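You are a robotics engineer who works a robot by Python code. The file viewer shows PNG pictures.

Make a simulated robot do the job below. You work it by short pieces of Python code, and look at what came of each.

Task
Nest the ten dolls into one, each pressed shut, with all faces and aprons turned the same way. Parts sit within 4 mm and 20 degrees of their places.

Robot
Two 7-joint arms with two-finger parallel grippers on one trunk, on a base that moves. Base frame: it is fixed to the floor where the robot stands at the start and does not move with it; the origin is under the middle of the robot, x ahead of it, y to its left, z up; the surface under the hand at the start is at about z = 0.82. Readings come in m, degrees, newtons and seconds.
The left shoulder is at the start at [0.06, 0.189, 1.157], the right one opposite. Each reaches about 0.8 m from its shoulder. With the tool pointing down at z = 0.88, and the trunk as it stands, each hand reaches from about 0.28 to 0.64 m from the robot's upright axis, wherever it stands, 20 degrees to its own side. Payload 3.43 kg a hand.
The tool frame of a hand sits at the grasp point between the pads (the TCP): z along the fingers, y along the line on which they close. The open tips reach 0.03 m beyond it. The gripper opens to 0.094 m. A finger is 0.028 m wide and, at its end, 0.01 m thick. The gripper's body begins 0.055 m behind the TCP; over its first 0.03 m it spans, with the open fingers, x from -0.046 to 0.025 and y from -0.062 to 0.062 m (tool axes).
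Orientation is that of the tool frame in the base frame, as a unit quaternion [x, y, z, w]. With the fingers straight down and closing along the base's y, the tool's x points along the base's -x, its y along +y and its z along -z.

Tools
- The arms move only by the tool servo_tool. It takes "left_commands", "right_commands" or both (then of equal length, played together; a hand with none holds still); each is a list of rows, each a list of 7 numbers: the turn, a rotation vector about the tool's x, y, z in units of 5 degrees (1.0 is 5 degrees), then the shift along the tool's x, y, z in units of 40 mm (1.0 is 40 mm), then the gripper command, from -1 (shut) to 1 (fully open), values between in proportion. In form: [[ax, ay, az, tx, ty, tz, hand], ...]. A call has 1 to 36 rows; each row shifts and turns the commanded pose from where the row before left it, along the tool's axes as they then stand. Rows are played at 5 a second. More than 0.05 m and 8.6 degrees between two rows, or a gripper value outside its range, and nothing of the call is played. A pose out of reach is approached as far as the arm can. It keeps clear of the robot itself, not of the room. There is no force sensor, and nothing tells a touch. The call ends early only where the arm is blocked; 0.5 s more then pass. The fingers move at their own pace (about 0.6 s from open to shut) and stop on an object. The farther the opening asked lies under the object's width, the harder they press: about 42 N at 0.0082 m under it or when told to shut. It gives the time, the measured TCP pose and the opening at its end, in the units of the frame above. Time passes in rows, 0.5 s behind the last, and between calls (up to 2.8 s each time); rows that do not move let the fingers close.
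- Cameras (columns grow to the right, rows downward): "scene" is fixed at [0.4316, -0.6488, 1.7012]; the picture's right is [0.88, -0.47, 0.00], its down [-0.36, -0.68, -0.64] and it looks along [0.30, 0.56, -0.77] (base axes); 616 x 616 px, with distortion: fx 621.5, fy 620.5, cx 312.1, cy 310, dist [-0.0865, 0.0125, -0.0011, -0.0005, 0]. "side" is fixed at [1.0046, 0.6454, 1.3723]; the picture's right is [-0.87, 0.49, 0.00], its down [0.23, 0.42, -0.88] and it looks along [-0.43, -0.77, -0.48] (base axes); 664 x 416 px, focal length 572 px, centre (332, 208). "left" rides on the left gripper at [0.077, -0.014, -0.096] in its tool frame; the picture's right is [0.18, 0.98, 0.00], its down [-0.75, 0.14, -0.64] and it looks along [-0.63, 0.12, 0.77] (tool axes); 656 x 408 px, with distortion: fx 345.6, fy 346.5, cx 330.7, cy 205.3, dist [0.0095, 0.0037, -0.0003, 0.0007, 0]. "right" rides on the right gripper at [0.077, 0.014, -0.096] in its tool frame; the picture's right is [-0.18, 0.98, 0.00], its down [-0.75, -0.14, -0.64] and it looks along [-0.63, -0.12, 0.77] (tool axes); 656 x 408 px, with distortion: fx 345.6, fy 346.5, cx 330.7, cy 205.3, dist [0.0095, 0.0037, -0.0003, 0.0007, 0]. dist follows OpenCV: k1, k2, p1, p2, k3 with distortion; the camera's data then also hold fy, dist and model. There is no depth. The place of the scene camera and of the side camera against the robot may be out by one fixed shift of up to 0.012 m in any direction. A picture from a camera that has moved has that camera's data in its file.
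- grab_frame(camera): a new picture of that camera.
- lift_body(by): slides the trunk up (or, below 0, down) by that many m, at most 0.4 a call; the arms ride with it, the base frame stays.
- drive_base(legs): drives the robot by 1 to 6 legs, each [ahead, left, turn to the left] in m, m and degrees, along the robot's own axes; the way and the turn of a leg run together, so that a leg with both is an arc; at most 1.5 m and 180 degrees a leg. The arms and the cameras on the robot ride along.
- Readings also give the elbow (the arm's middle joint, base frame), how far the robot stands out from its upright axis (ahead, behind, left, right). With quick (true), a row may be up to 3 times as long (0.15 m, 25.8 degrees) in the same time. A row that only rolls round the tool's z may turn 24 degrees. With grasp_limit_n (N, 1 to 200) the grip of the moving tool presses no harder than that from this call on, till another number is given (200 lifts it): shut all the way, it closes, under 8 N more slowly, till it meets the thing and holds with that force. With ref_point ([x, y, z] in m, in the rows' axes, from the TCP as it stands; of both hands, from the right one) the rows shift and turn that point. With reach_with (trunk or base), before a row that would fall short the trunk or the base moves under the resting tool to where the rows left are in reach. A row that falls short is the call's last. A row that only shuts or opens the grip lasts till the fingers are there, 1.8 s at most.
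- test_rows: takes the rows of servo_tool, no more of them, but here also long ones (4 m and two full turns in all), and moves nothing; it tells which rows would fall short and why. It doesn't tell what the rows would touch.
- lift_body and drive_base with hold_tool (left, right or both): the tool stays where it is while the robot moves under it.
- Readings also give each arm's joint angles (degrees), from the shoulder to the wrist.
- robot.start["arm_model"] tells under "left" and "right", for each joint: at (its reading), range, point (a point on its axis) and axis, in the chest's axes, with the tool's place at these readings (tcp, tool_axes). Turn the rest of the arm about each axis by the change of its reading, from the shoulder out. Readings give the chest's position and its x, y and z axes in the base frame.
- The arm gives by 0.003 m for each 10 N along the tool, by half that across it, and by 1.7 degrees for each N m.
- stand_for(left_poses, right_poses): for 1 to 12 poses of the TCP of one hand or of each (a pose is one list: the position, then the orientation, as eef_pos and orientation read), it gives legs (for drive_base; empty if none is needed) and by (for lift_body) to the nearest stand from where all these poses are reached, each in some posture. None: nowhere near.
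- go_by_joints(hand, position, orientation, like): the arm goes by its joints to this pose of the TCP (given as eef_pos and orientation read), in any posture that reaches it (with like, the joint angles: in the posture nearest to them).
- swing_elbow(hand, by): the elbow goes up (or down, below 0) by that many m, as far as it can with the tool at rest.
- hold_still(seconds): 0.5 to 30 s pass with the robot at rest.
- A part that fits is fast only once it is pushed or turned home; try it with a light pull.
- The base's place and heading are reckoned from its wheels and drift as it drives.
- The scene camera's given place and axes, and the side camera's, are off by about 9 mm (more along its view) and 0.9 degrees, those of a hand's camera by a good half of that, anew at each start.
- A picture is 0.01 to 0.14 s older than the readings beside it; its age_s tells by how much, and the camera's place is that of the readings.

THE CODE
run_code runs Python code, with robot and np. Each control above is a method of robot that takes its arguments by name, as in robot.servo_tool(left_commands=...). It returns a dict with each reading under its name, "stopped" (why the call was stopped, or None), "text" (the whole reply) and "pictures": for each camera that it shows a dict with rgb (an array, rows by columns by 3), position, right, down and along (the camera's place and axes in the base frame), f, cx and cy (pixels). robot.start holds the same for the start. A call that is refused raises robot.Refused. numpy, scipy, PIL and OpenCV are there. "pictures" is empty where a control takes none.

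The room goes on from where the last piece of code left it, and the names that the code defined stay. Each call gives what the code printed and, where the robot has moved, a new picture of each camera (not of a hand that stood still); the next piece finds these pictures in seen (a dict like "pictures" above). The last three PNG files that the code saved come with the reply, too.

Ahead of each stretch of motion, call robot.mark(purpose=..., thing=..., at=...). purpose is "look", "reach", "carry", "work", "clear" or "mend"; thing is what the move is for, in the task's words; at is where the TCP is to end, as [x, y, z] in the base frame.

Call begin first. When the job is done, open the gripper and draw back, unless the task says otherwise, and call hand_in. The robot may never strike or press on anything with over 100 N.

Request:
begin()

```text
The code runs in /workdir/runs/start0.
time: 0.0
left_eef_pos: [0.4004, 0.1039, 1.0897]
left_orientation: [0.0, 1.0, -0.001, -0.001]
left_opening: 0.0941
left_joint angles: [-14.0, 9.3, 14.3, 106.7, 0.0, 49.7, 14.0]
left_elbow: [0.1766, 0.1585, 1.4459]
right_eef_pos: [0.3464, -0.2278, 1.1379]
right_orientation: [-0.001, 1.0, 0.001, -0.001]
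right_opening: 0.094
right_joint angles: [7.7, -0.2, 4.3, 120.8, 0.0, 55.0, -7.7]
right_elbow: [0.0999, -0.1947, 1.4701]
trunk travel left (down, up): [-0.729, 0.261]
robot x, y, heading: [0.0017, 0.001, 0.1]
stands out: [0.449, 0.23, 0.268, 0.289]
chest position: [0.0005, 0.0005, 1.1567]
chest axes: [[1.0, 0.0, -0.001], [0.0, 1.0, 0.0003], [0.001, -0.0003, 1.0]]
at 0 s; pictures: scene, right, left, side
```

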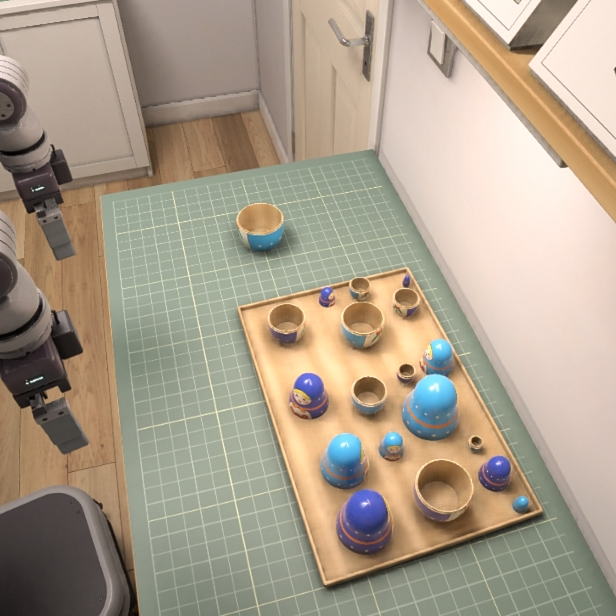

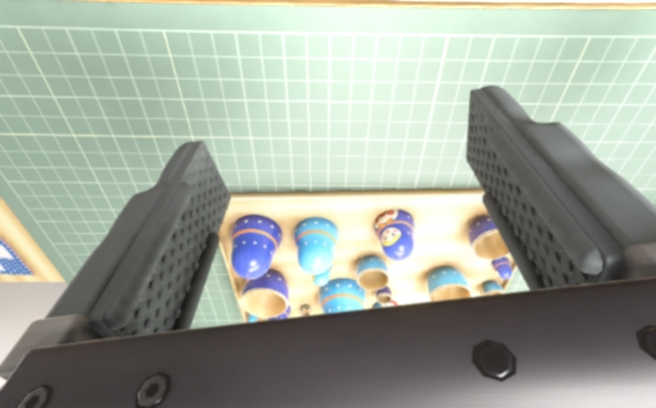

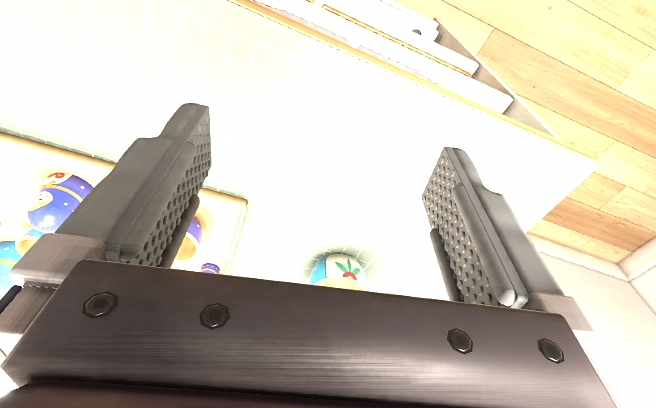

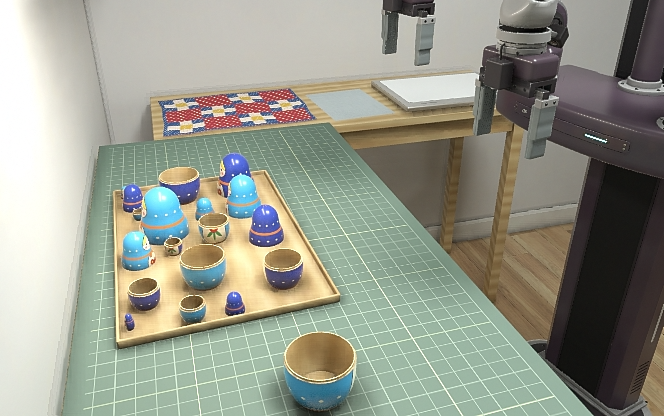

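```python
import numpy as np, cv2
from PIL import Image
S=robot.start
print(S.keys())
for k,v in S['pictures'].items():
    print(k,{a:(b if a!='rgb' else b.shape) for a,b in v.items()})
print(S['arm_model'])
def crop(img,x0,y0,x1,y1,s,name):
    im=Image.fromarray(img[y0:y1,x0:x1]).resize(((x1-x0)*s,(y1-y0)*s),Image.LANCZOS); im.save(name)
P0=S['pictures']
crop(P0['scene']['rgb'],220,180,560,600,3,'a.png')
crop(P0['side']['rgb'],100,130,380,416,4,'b.png')
crop(P0['right']['rgb'],200,170,540,340,4,'c.png')
```

```text
dict_keys(['stopped', 'text', 'time', 'left_eef_pos', 'left_orientation', 'left_opening', 'left_joint angles', 'left_elbow', 'right_eef_pos', 'right_orientation', 'right_opening', 'right_joint angles', 'right_elbow', 'trunk travel left (down, up)', 'robot x, y, heading', 'stands out', 'chest position', 'chest axes', 'pictures', 'arm_model'])
scene {'position': array([ 0.4316, -0.6488,  1.7012]), 'right': array([ 0.8841, -0.4673,  0.    ]), 'down': array([-0.3594, -0.68  , -0.639 ]), 'along': array([ 0.2986,  0.565 , -0.7692]), 'f': 621.5, 'cx': 312.1, 'cy': 310.0, 'fy': 620.5, 'dist': array([-0.0865,  0.0125, -0.0011, -0.0005,  0.    ]), 'model': 'radial', 'age_s': 0.023, 'rgb': (616, 616, 3)}
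right {'position': array([ 0.2684, -0.2111,  1.2354]), 'right': array([ 1.831e-01,  9.831e-01, -7.000e-04]), 'down': array([ 0.7535, -0.1399,  0.6424]), 'along': array([ 0.6314, -0.1181, -0.7664]), 'f': 345.6, 'cx': 330.7, 'cy': 205.3, 'fy': 346.5, 'dist': array([ 0.0095,  0.0037, -0.0003,  0.0007,  0.    ]), 'model': 'radial', 'age_s': 0.026, 'rgb': (408, 656, 3)}
left {'position': array([0.322 , 0.0899, 1.1879]), 'right': array([-1.834e-01,  9.830e-01,  4.000e-04]), 'down': array([0.7549, 0.1406, 0.6406]), 'along': array([ 0.6296,  0.1178, -0.7679]), 'f': 345.6, 'cx': 330.7, 'cy': 205.3, 'fy': 346.5, 'dist': array([ 0.0095,  0.0037, -0.0003,  0.0007,  0.    ]), 'model': 'radial', 'age_s': 0.042, 'rgb': (408, 656, 3)}
side {'position': array([1.0046, 0.6454, 1.3723]), 'right': array([-0.8732,  0.4873,  0.    ]), 'down': array([ 0.2317,  0.4152, -0.8797]), 'along': array([-0.4287, -0.7682, -0.4755]), 'f': 571.5, 'cx': 332.0, 'cy': 208.0, 'age_s': 0.046, 'rgb': (416, 664, 3)}
{'left': {'at': [-14.0, 9.35, 14.32, 106.66, -0.01, 49.68, 14.0], 'range': [[-129.0, 129.0], [-18.0, 155.0], [-26.0, 95.0], [2.0, 147.0], [-164.0, 164.0], [-115.0, 55.0], [-172.0, 172.0]], 'point': [[0.059, 0.1891, -0.0996], [0.0589, 0.1892, 0.0004], [0.0837, 0.183, 0.1571], [0.1762, 0.1599, 0.2887], [0.2621, 0.1385, 0.2592], [0.3982, 0.1046, 0.1403], [0.3983, 0.1046, 0.0703]], 'axis': [[-0.001, 0.0003, 1.0], [0.2419, 0.9703, 0.0], [0.2419, 0.9703, 0.0], [0.2419, 0.9703, 0.0], [-0.7404, 0.1846, 0.6463], [0.2419, 0.9703, 0.0], [-0.0009, 0.0002, 1.0]], 'slides': [False, False, False, False, False, False, False], 'tcp': [0.3984, 0.1045, -0.0647], 'tool_axes': [[-1.0, 0.0001, -0.0009], [0.0001, 1.0, -0.0002], [0.0009, -0.0002, -1.0]]}, 'right': {'at': [7.66, -0.17, 4.34, 120.83, -0.01, 55.0, -7.66], 'range':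 [[-129.0, 129.0], [-18.0, 155.0], [-26.0, 95.0], [2.0, 147.0], [-164.0, 164.0], [-115.0, 55.0], [-172.0, 172.0]], 'point': [[0.059, -0.1885, -0.0995], [0.0589, -0.1885, 0.0005], [0.0582, -0.1884, 0.1593], [0.1038, -0.1945, 0.3151], [0.1938, -0.2066, 0.294], [0.3432, -0.2267, 0.1887], [0.3433, -0.2267, 0.1187]], 'axis': [[0.001, -0.0003, -1.0], [0.1333, 0.9911, -0.0002], [0.1333, 0.9911, -0.0002], [0.1333, 0.9911, -0.0002], [0.8125, -0.1093, -0.5726], [0.1332, 0.9911, -0.0002], [0.0011, -0.0004, -1.0]], 'slides': [False, False, False, False, False, False, False], 'tcp': [0.3434, -0.2268, -0.0163], 'tool_axes': [[-1.0, -0.0001, -0.0011], [-0.0001, 1.0, -0.0004], [0.0011, -0.0004, -1.0]]}}
at 0 s; pictures: a.png, b.png, c.png
```

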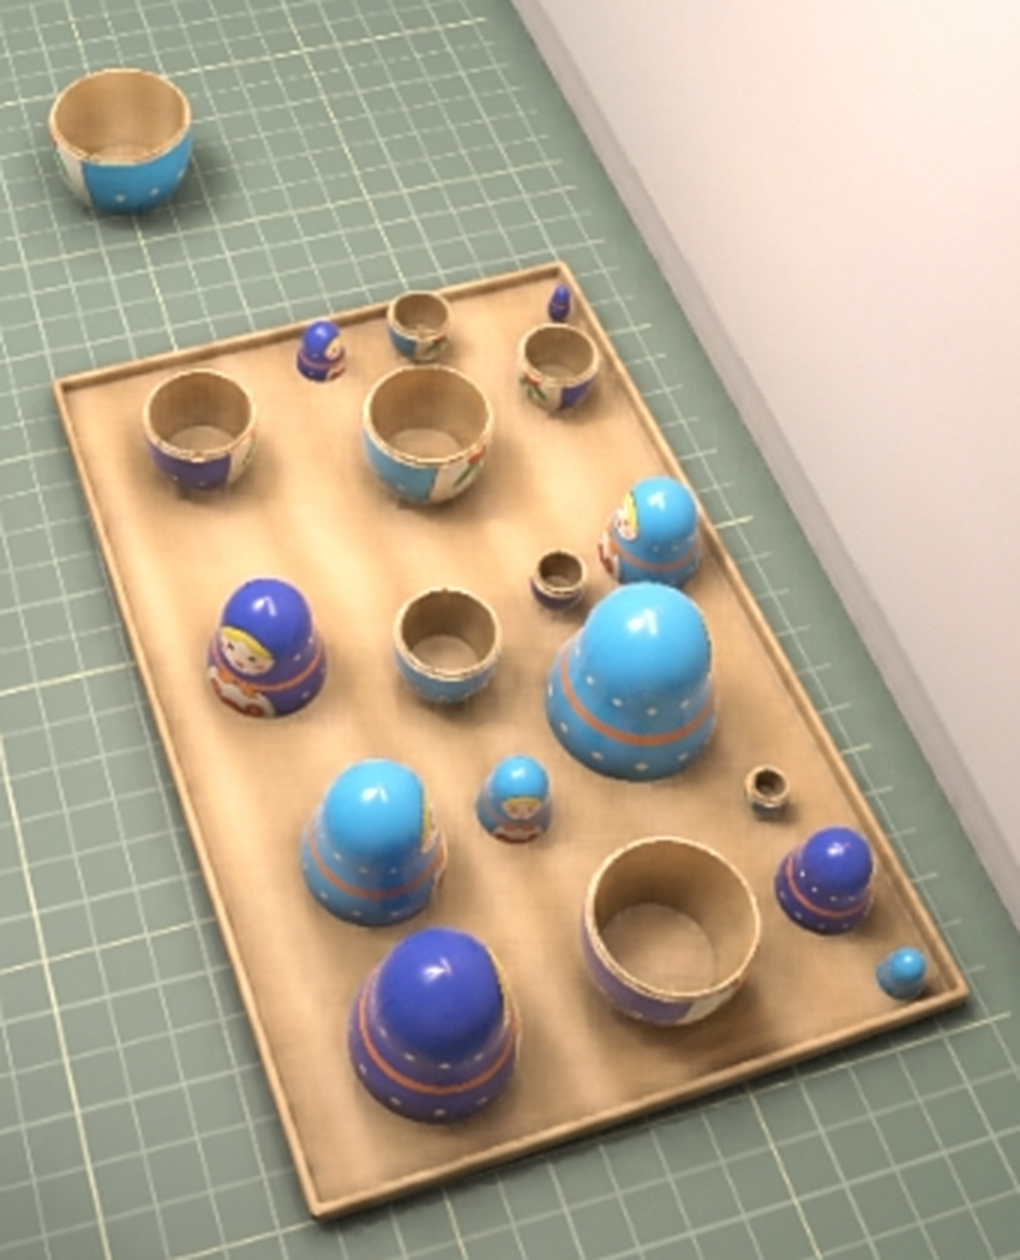

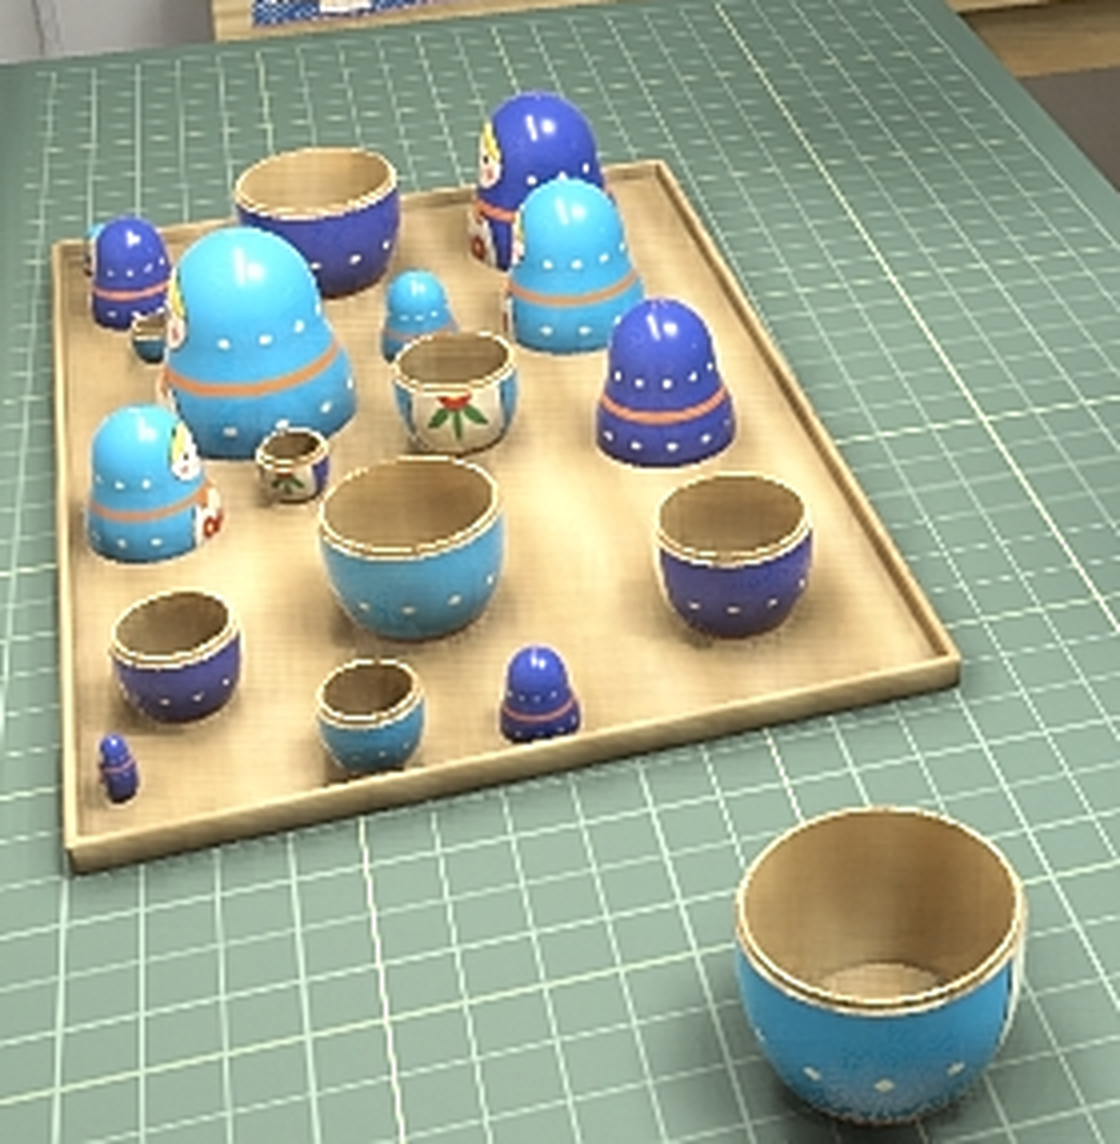

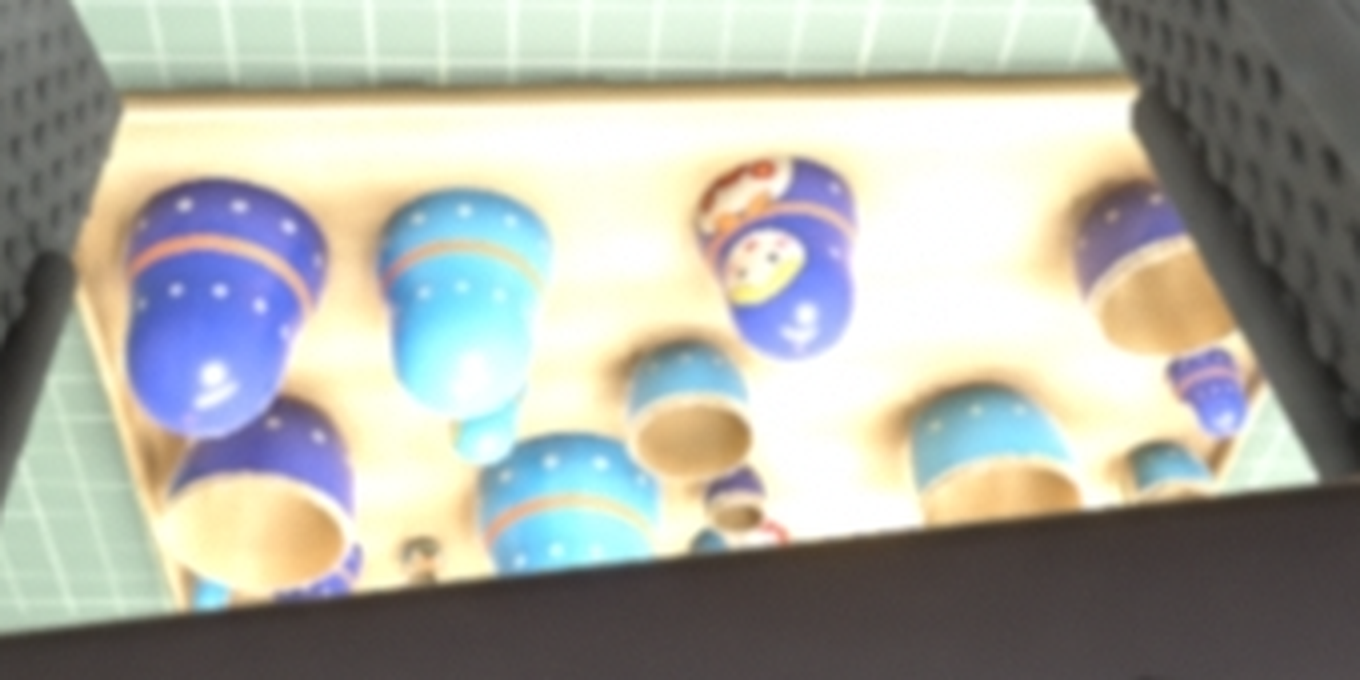

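```python
from scipy.spatial.transform import Rotation as Rot
from scipy.optimize import least_squares
import pickle, copy
class Cam:
    def __init__(s,p):
        s.C=np.array(p['position'],float); R=np.array([p['right'],p['down'],p['along']],float)
        U,_,Vt=np.linalg.svd(R); s.R=U@Vt
        s.fx=p['f']; s.fy=p.get('fy',p['f']); s.cx=p['cx']; s.cy=p['cy']; s.dist=np.array(p.get('dist',np.zeros(5)),float)
        s.img=p.get('rgb')
    def proj(s,X):
        X=np.asarray(X,float); q=(X-s.C)@s.R.T
        x=q[...,0]/q[...,2]; y=q[...,1]/q[...,2]; k1,k2,p1,p2,k3=s.dist
        r2=x*x+y*y; d=1+k1*r2+k2*r2**2+k3*r2**3
        xd=x*d+2*p1*x*y+p2*(r2+2*x*x); yd=y*d+p1*(r2+2*y*y)+2*p2*x*y
        return np.stack([s.fx*xd+s.cx,s.fy*yd+s.cy],-1)
    def ray(s,uv):
        uv=np.asarray(uv,float); xd=(uv[...,0]-s.cx)/s.fx; yd=(uv[...,1]-s.cy)/s.fy
        k1,k2,p1,p2,k3=s.dist; x=xd.copy(); y=yd.copy()
        for _ in range(10):
            r2=x*x+y*y; d=1+k1*r2+k2*r2**2+k3*r2**3
            x=(xd-2*p1*x*y-p2*(r2+2*x*x))/d; y=(yd-p1*(r2+2*y*y)-2*p2*x*y)/d
        v=np.stack([x,y,np.ones_like(x)],-1)@s.R
        return v/np.linalg.norm(v,axis=-1,keepdims=True)
    def onz(s,uv,z):
        v=s.ray(uv); t=(z-s.C[2])/v[...,2]
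        return s.C+v*t[...,None]
def tri(obs):
    A=np.zeros((3,3)); b=np.zeros(3)
    for c,uv in obs:
        v=c.ray(uv); M=np.eye(3)-np.outer(v,v); A+=M; b+=M@c.C
    X=np.linalg.solve(A,b)
    return X,[np.linalg.norm(np.cross(X-c.C,c.ray(uv))) for c,uv in obs]
C0={k:Cam(v) for k,v in P0.items()}
sc=lambda x,y:np.array([220+x/3-0.33,180+y/3-0.33])
sd=lambda x,y:np.array([100+x/4-0.37,130+y/4-0.37])
rough={'B1':(sc(120,117),sd(881,905)),'B2':(sc(672,918),sd(316,182)),'B3':(sc(428,416),sd(411,505)),'B4':(sc(200,413),sd(733,517)),
'B5':(sc(447,631),sd(455,360)),'B6':(sc(558,355),sd(176,625)),'B7':(sc(419,316),sd(370,687)),'B8':(sc(559,570),sd(293,445)),'B9':(sc(767,781),sd(153,320)),
'c1':(sc(57,383),sd(957,657)),'c2':(sc(563,264),sd(70,852)),'c3':(sc(967,993),sd(53,243)),'c4':(sc(315,1212),sd(660,162))}
for k,(a,b) in rough.items():
    X,e=tri([(C0['scene'],a),(C0['side'],b)]); print(k,X.round(4),np.round(e,4))
for uv in [(102,197),(375,150),(138,610),(590,560)]:
    print(uv,C0['scene'].onz(uv,0.82).round(3))
for uv in [(331,124),(99,146),(65,410),(575,412)]:
    print(uv,C0['side'].onz(uv,0.82).round(3))
# top-down rectifications
def rect(c,z,x0=0.35,x1=1.0,y0=-0.6,y1=0.35,res=0.001,img=None):
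    xs=np.arange(x1,x0,-res); ys=np.arange(y1,y0,-res)
    X=np.stack(list(np.meshgrid(xs,ys,indexing='ij'))+[np.full((len(xs),len(ys)),z)],-1)
    uv=c.proj(X).astype(np.float32)
    return cv2.remap(c.img if img is None else img,uv[...,0],uv[...,1],cv2.INTER_CUBIC)
Image.fromarray(rect(C0['scene'],0.82)).save('a.png')
Image.fromarray(rect(C0['side'],0.82)).save('b.png')
Image.fromarray(rect(C0['right'],0.82)).save('c.png')
```

```text
B1 [0.7645 0.1912 0.8955] [0.0027 0.0027]
B2 [ 0.7641 -0.4171  0.8825] [0.0014 0.0014]
B3 [ 0.8162 -0.1046  0.8839] [0.0007 0.0007]
B4 [ 0.7063 -0.0406  0.8801] [0.0025 0.0025]
B5 [ 0.7572 -0.2264  0.8721] [0.0016 0.0016]
B6 [ 0.913  -0.0911  0.8699] [0.0007 0.0007]
B7 [ 0.8593 -0.0237  0.8665] [0.0007 0.0007]
B8 [ 0.8359 -0.2141  0.8582] [0.0005 0.0005]
B9 [ 0.8612 -0.3701  0.8517] [0.0003 0.0003]
c1 [0.6524 0.0428 0.8483] [0.0036 0.0036]
c2 [ 0.9706 -0.013   0.8466] [0.0015 0.0015]
c3 [ 0.8841 -0.5055  0.8389] [0.0004 0.0004]
c4 [ 0.563  -0.4464  0.8373] [0.0047 0.0047]
(102, 197) [0.516 0.501 0.82 ]
(375, 150) [1.135 0.364 0.82 ]
(138, 610) [ 0.322 -0.356  0.82 ]
(590, 560) [ 0.906 -0.593  0.82 ]
(331, 124) [ 0.269 -0.679  0.82 ]
(99, 146) [ 0.862 -0.825  0.82 ]
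(65, 410) [1.048 0.049 0.82 ]
(575, 412) [0.503 0.357 0.82 ]
at 0 s; pictures: a.png, b.png, c.png
```

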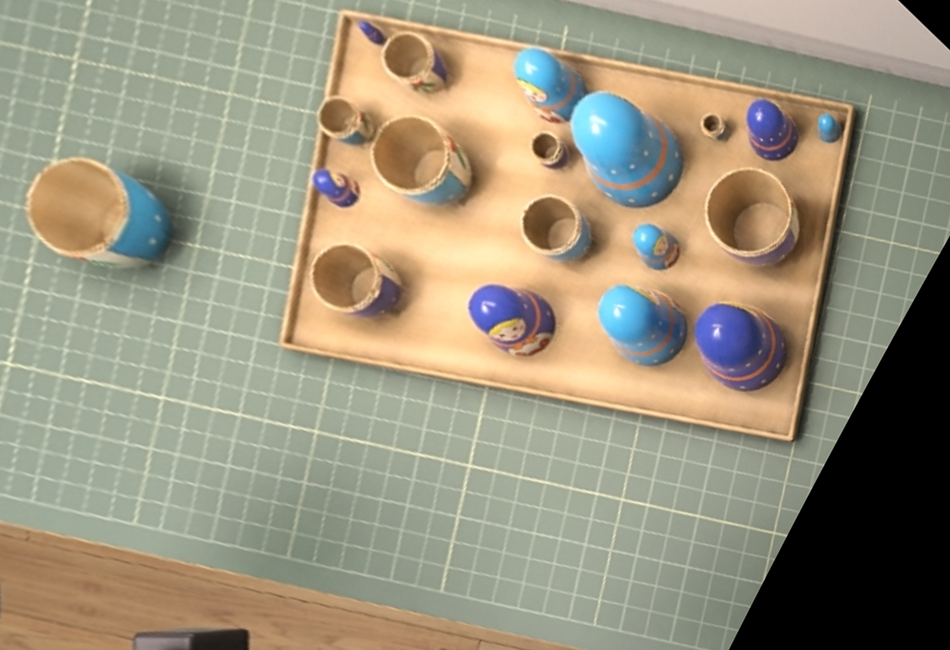

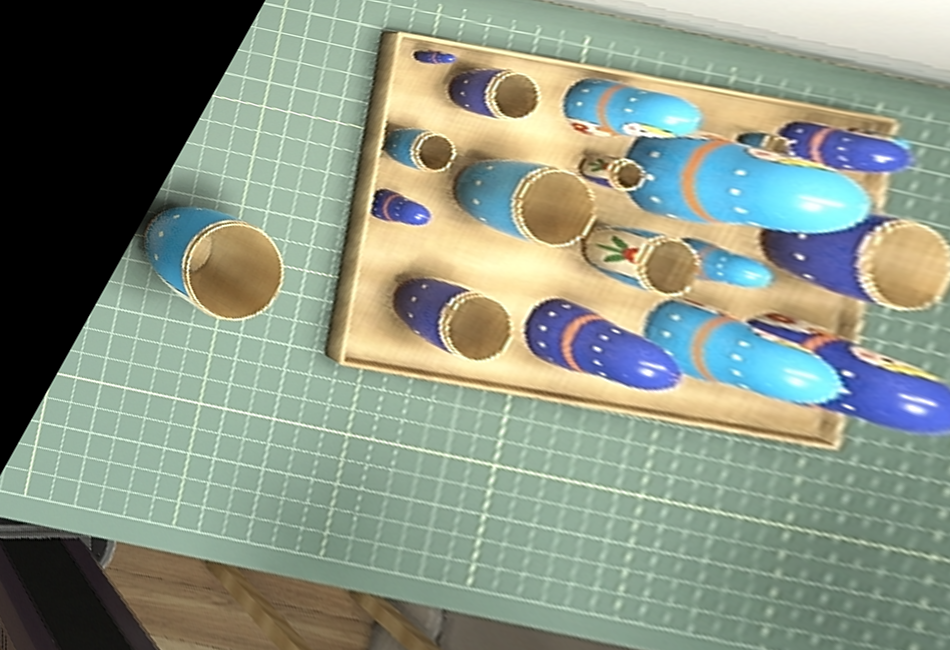

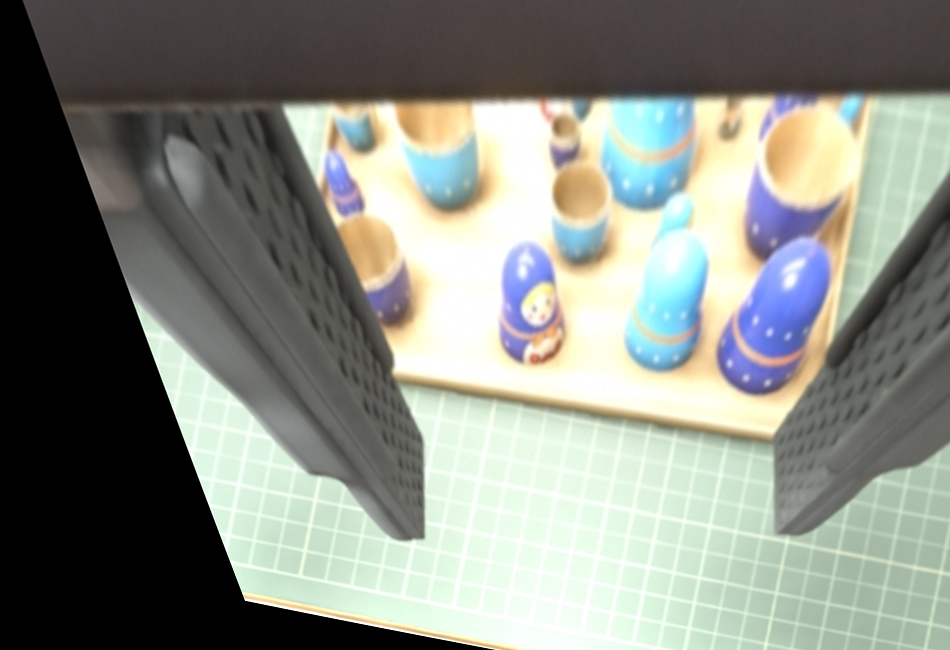

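```python
img=P0['left']['rgb']
g=(255*(img/255.)**3).astype(np.uint8)
crop(g,200,0,656,300,3,'a.png')
crop(P0['side']['rgb'],400,0,664,416,3,'b.png')
crop(P0['scene']['rgb'],0,0,250,616,2,'c.png')
for uv in [(230,0),(400,68),(555,135),(597,160),(520,235)]:
    print(uv,C0['left'].onz(uv,0.82).round(3),C0['left'].ray(uv).round(3))
for uv in [(0,2),(300,3),(650,5)]:
    print(uv,C0['right'].onz(uv,0.82).round(3))
```

```text
(230, 0) [0.398 0.009 0.82 ] [ 0.199 -0.209 -0.957]
(400, 68) [0.428 0.183 0.82 ] [ 0.269  0.237 -0.934]
(555, 135) [0.469 0.387 0.82 ] [ 0.298  0.599 -0.743]
(597, 160) [0.491 0.458 0.82 ] [ 0.31   0.672 -0.672]
(520, 235) [0.629 0.434 0.82 ] [ 0.52   0.583 -0.624]
(0, 2) [ 0.277 -0.563  0.82 ]
(300, 3) [ 0.333 -0.256  0.82 ]
(650, 5) [0.404 0.102 0.82 ]
at 0 s; pictures: a.png, b.png, c.png
```

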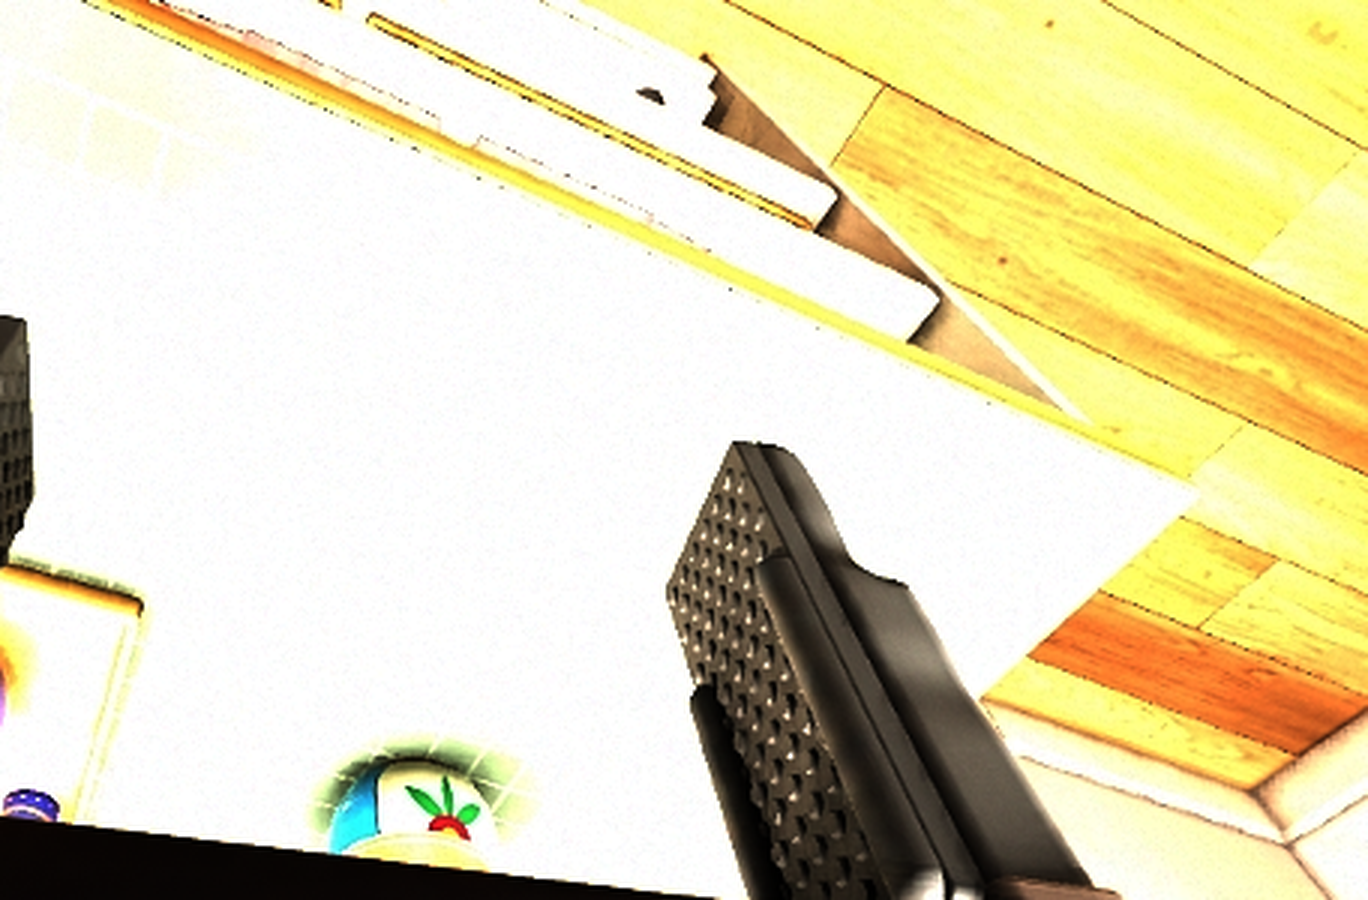

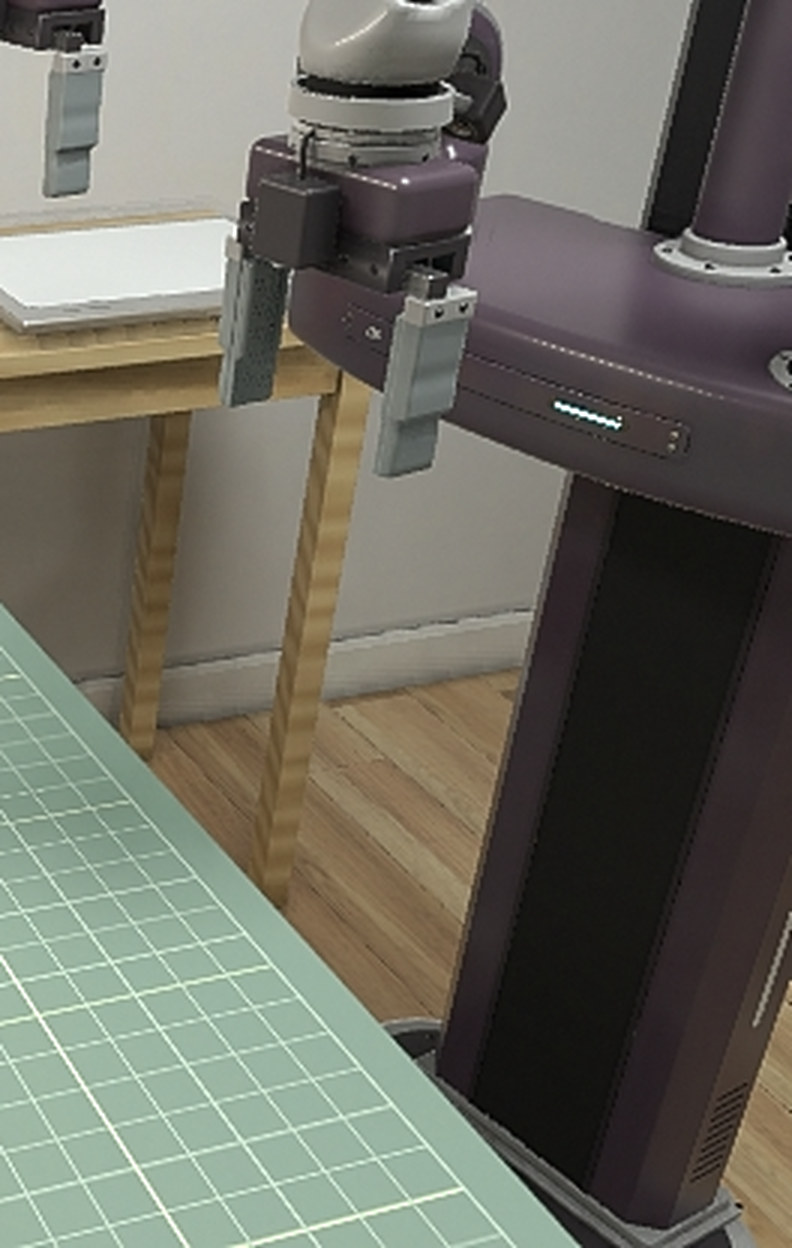

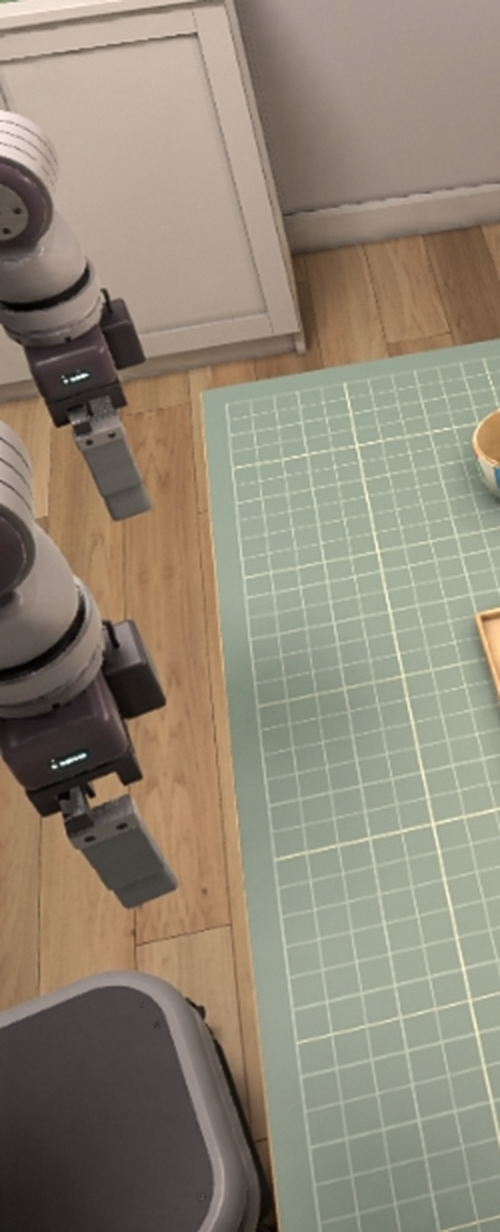

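```python
lf=lambda x,y:np.array([200+x/3-0.33,y/3-0.33])
L=C0['left']
print('panel foot',L.onz(lf(705,57),0).round(3))
for z in (0.0,0.1,0.2,0.3,0.4,0.5,0.6,0.7,0.8):
    print(z,'panel top',L.onz(lf(1085,418),z).round(3)[:2],'sh1',L.onz(lf(940,295),z).round(3)[:2],'sh2',L.onz(lf(838,192),z).round(3)[:2],'sh3',L.onz(lf(715,70),z).round(3)[:2])
for z in (0.1,0.2,0.25,0.3,0.35):
    print(z,[C0['scene'].onz(np.array(uv)/2,z).round(3)[:2] for uv in [(130,972),(190,1015),(260,1190),(205,1010),(272,1200),(0,1012)]])
crop(P0['scene']['rgb'],0,470,160,616,6,'a.png')
crop(P0['side']['rgb'],500,310,664,416,6,'b.png')
crop(P0['left']['rgb'],200,0,600,180,4,'c.png')
q=[0,1,0,0]
for p in [(0.94,-0.04,0.87),(0.86,-0.48,0.87),(0.76,0.19,0.95)]:
    r=robot.stand_for(right_poses=[list(p)+q]); print(p,{k:v for k,v in r.items() if k!='pictures'})
```

```text
panel foot [0.504 0.45  0.   ]
0.0 panel top [0.809 1.082] sh1 [0.692 0.816] sh2 [0.604 0.645] sh3 [0.513 0.464]
0.1 panel top [0.768 0.998] sh1 [0.661 0.755] sh2 [0.58  0.598] sh3 [0.497 0.433]
0.2 panel top [0.727 0.915] sh1 [0.63  0.694] sh2 [0.557 0.551] sh3 [0.481 0.401]
0.3 panel top [0.686 0.831] sh1 [0.599 0.633] sh2 [0.533 0.505] sh3 [0.465 0.37 ]
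0.4 panel top [0.645 0.748] sh1 [0.568 0.572] sh2 [0.509 0.458] sh3 [0.449 0.338]
0.5 panel top [0.604 0.664] sh1 [0.536 0.511] sh2 [0.485 0.411] sh3 [0.433 0.307]
0.6 panel top [0.563 0.581] sh1 [0.505 0.449] sh2 [0.462 0.364] sh3 [0.417 0.275]
0.7 panel top [0.522 0.497] sh1 [0.474 0.388] sh2 [0.438 0.318] sh3 [0.401 0.244]
0.8 panel top [0.481 0.414] sh1 [0.443 0.327] sh2 [0.414 0.271] sh3 [0.385 0.212]
0.1 [array([0.156, 0.286]), array([0.213, 0.188]), array([ 0.227, -0.074]), array([0.234, 0.186]), array([ 0.236, -0.092]), array([-0.021,  0.309])]
0.2 [array([0.173, 0.228]), array([0.227, 0.136]), array([ 0.239, -0.11 ]), array([0.246, 0.133]), array([ 0.248, -0.127]), array([0.007, 0.25 ])]
0.25 [array([0.181, 0.199]), array([0.234, 0.11 ]), array([ 0.246, -0.128]), array([0.252, 0.107]), array([ 0.254, -0.144]), array([0.021, 0.22 ])]
0.3 [array([0.19, 0.17]), array([0.241, 0.083]), array([ 0.252, -0.146]), array([0.258, 0.081]), array([ 0.261, -0.162]), array([0.035, 0.19 ])]
0.35 [array([0.199, 0.14 ]), array([0.247, 0.057]), array([ 0.259, -0.164]), array([0.265, 0.055]), array([ 0.267, -0.179]), array([0.049, 0.16 ])]
(0.94, -0.04, 0.87) {'stopped': None, 'text': 'legs: None\nby: None', 'legs': None, 'by': None}
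(0.86, -0.48, 0.87) {'stopped': None, 'text': 'legs: None\nby: None', 'legs': None, 'by': None}
(0.76, 0.19, 0.95) {'stopped': None, 'text': 'legs: [[0.15, 0.375, 0.0], [0.0, 0.0, 30.0]]\nby: 0.0', 'legs': [[0.15, 0.375, 0.0], [0.0, 0.0, 30.0]], 'by': 0.0}
at 0 s; pictures: scene, side, a.png, b.png, c.png
```

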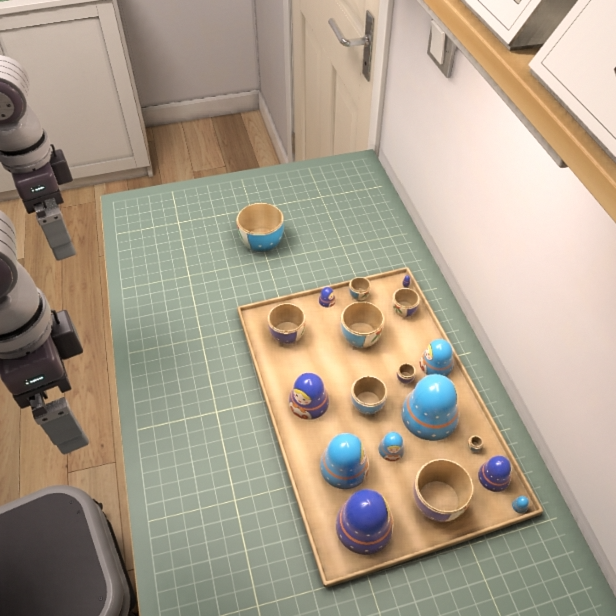

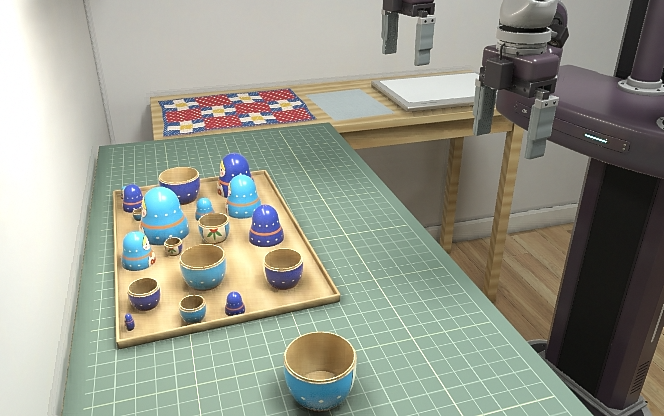

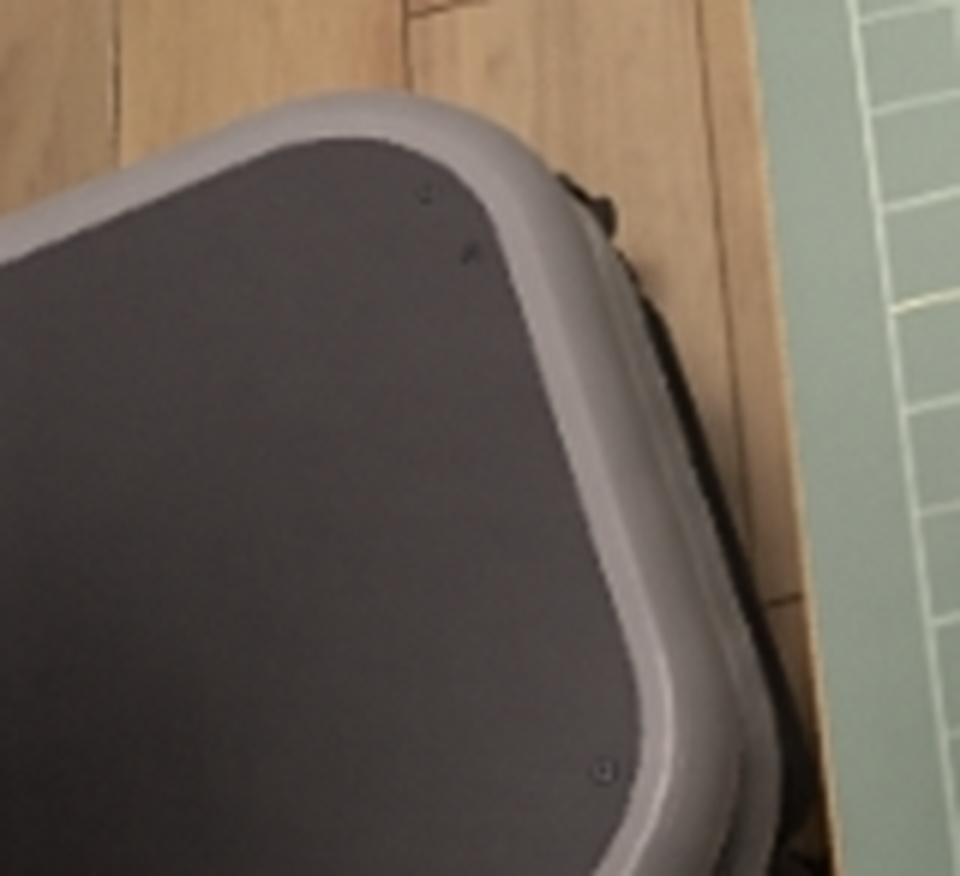

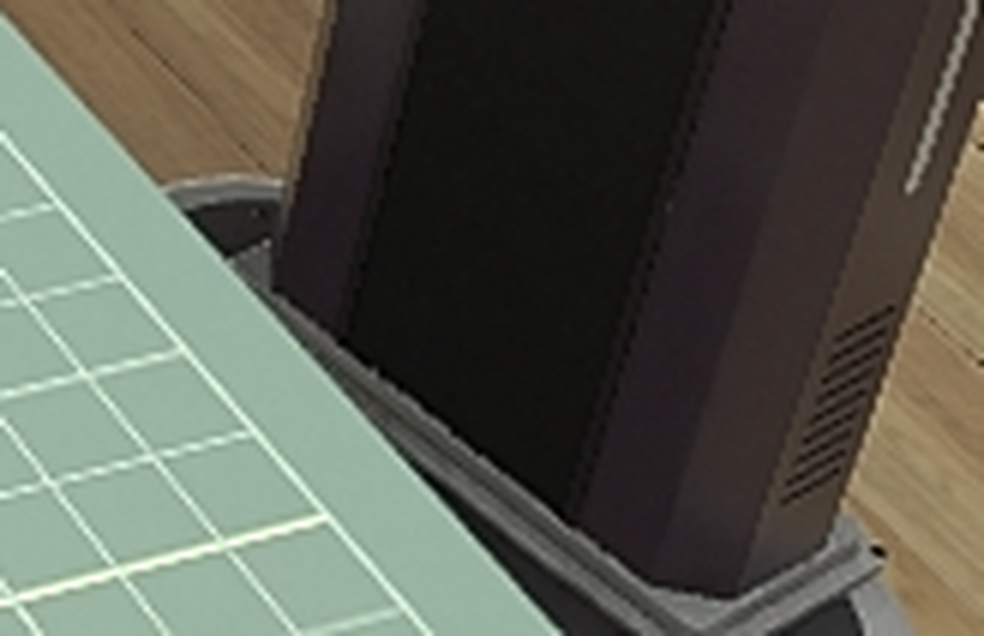

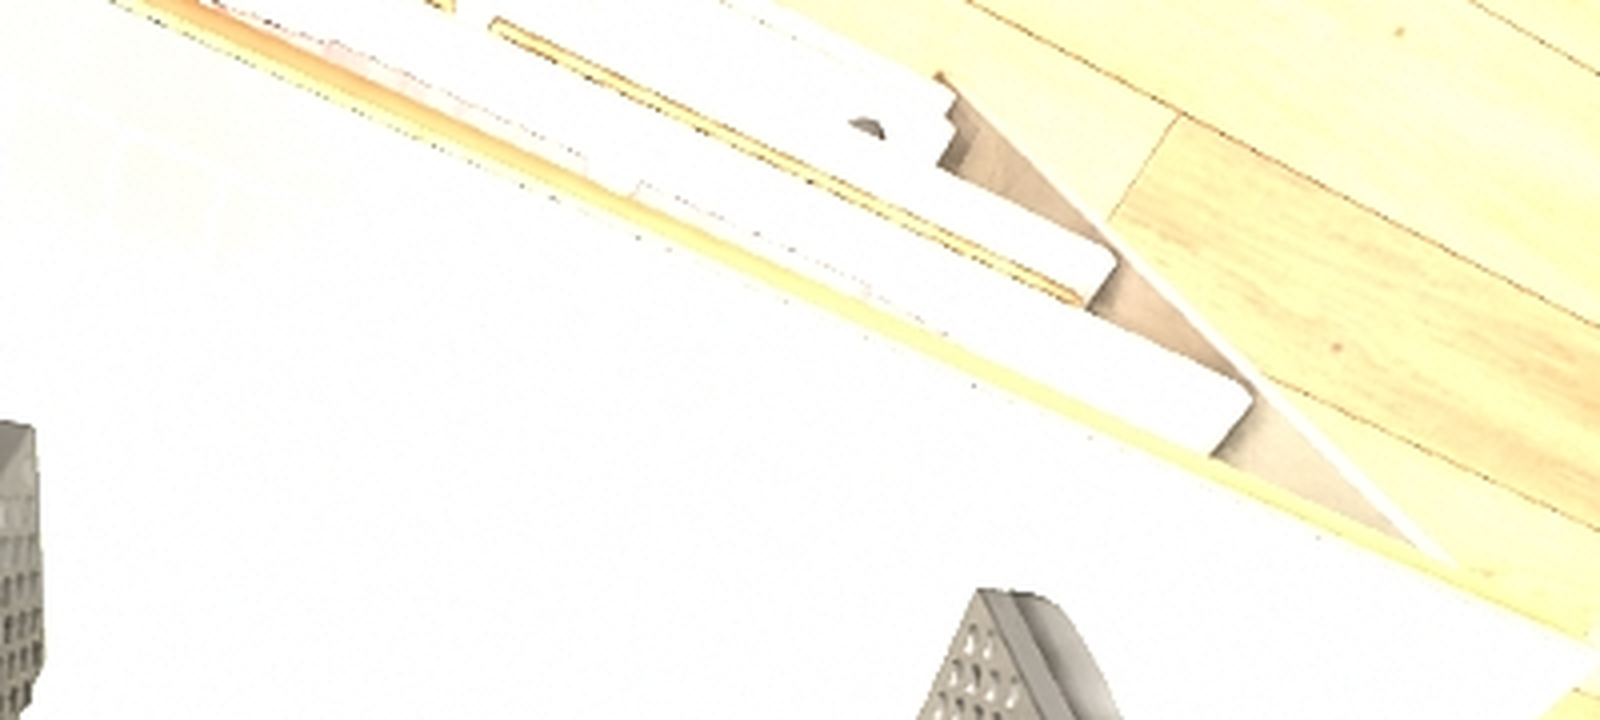

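```python
from scipy.ndimage import map_coordinates, gaussian_filter
def r2w(px,py): return np.array([1.0-py*0.001,0.35-px*0.001,0.82])
# manual grid points (i along u, j along v)
man={'scene':[((0,0),np.array([434,823])/2-.25),((0,5),np.array([404,677])/2-.25),((0,10),np.array([379,551])/2-.25),((0,15),np.array([358,446])/2-.25),((0,-5),np.array([470,997])/2-.25),
 ((-4,0),np.array([276,859])/2-.25),((-4,5),np.array([259,706])/2-.25),((-4,15),np.array([234,467])/2-.25),((-4,-5),np.array([297,1043])/2-.25)]}
for ij,uv in man['scene']: print(ij,C0['scene'].onz(uv,0.82).round(3))
def enh(img):
    g=img.astype(float).mean(2); r=g-gaussian_filter(g,6); return np.clip(128+r*5,0,255).astype(np.uint8)
for n,k in zip('abc',('scene','side','right')):
    im=rect(C0[k],0.82,x0=0.25,x1=1.1,y0=-0.8,y1=0.5)
    Image.fromarray(enh(im)).save(n+'.png')
```

```text
(0, 0) [ 0.536 -0.119  0.82 ]
(0, 5) [0.569 0.032 0.82 ]
(0, 10) [0.604 0.187 0.82 ]
(0, 15) [0.638 0.34  0.82 ]
(0, -5) [ 0.502 -0.27   0.82 ]
(-4, 0) [ 0.41  -0.091  0.82 ]
(-4, 5) [0.444 0.062 0.82 ]
(-4, 15) [0.512 0.371 0.82 ]
(-4, -5) [ 0.376 -0.244  0.82 ]
at 0 s; pictures: a.png, b.png, c.png
```

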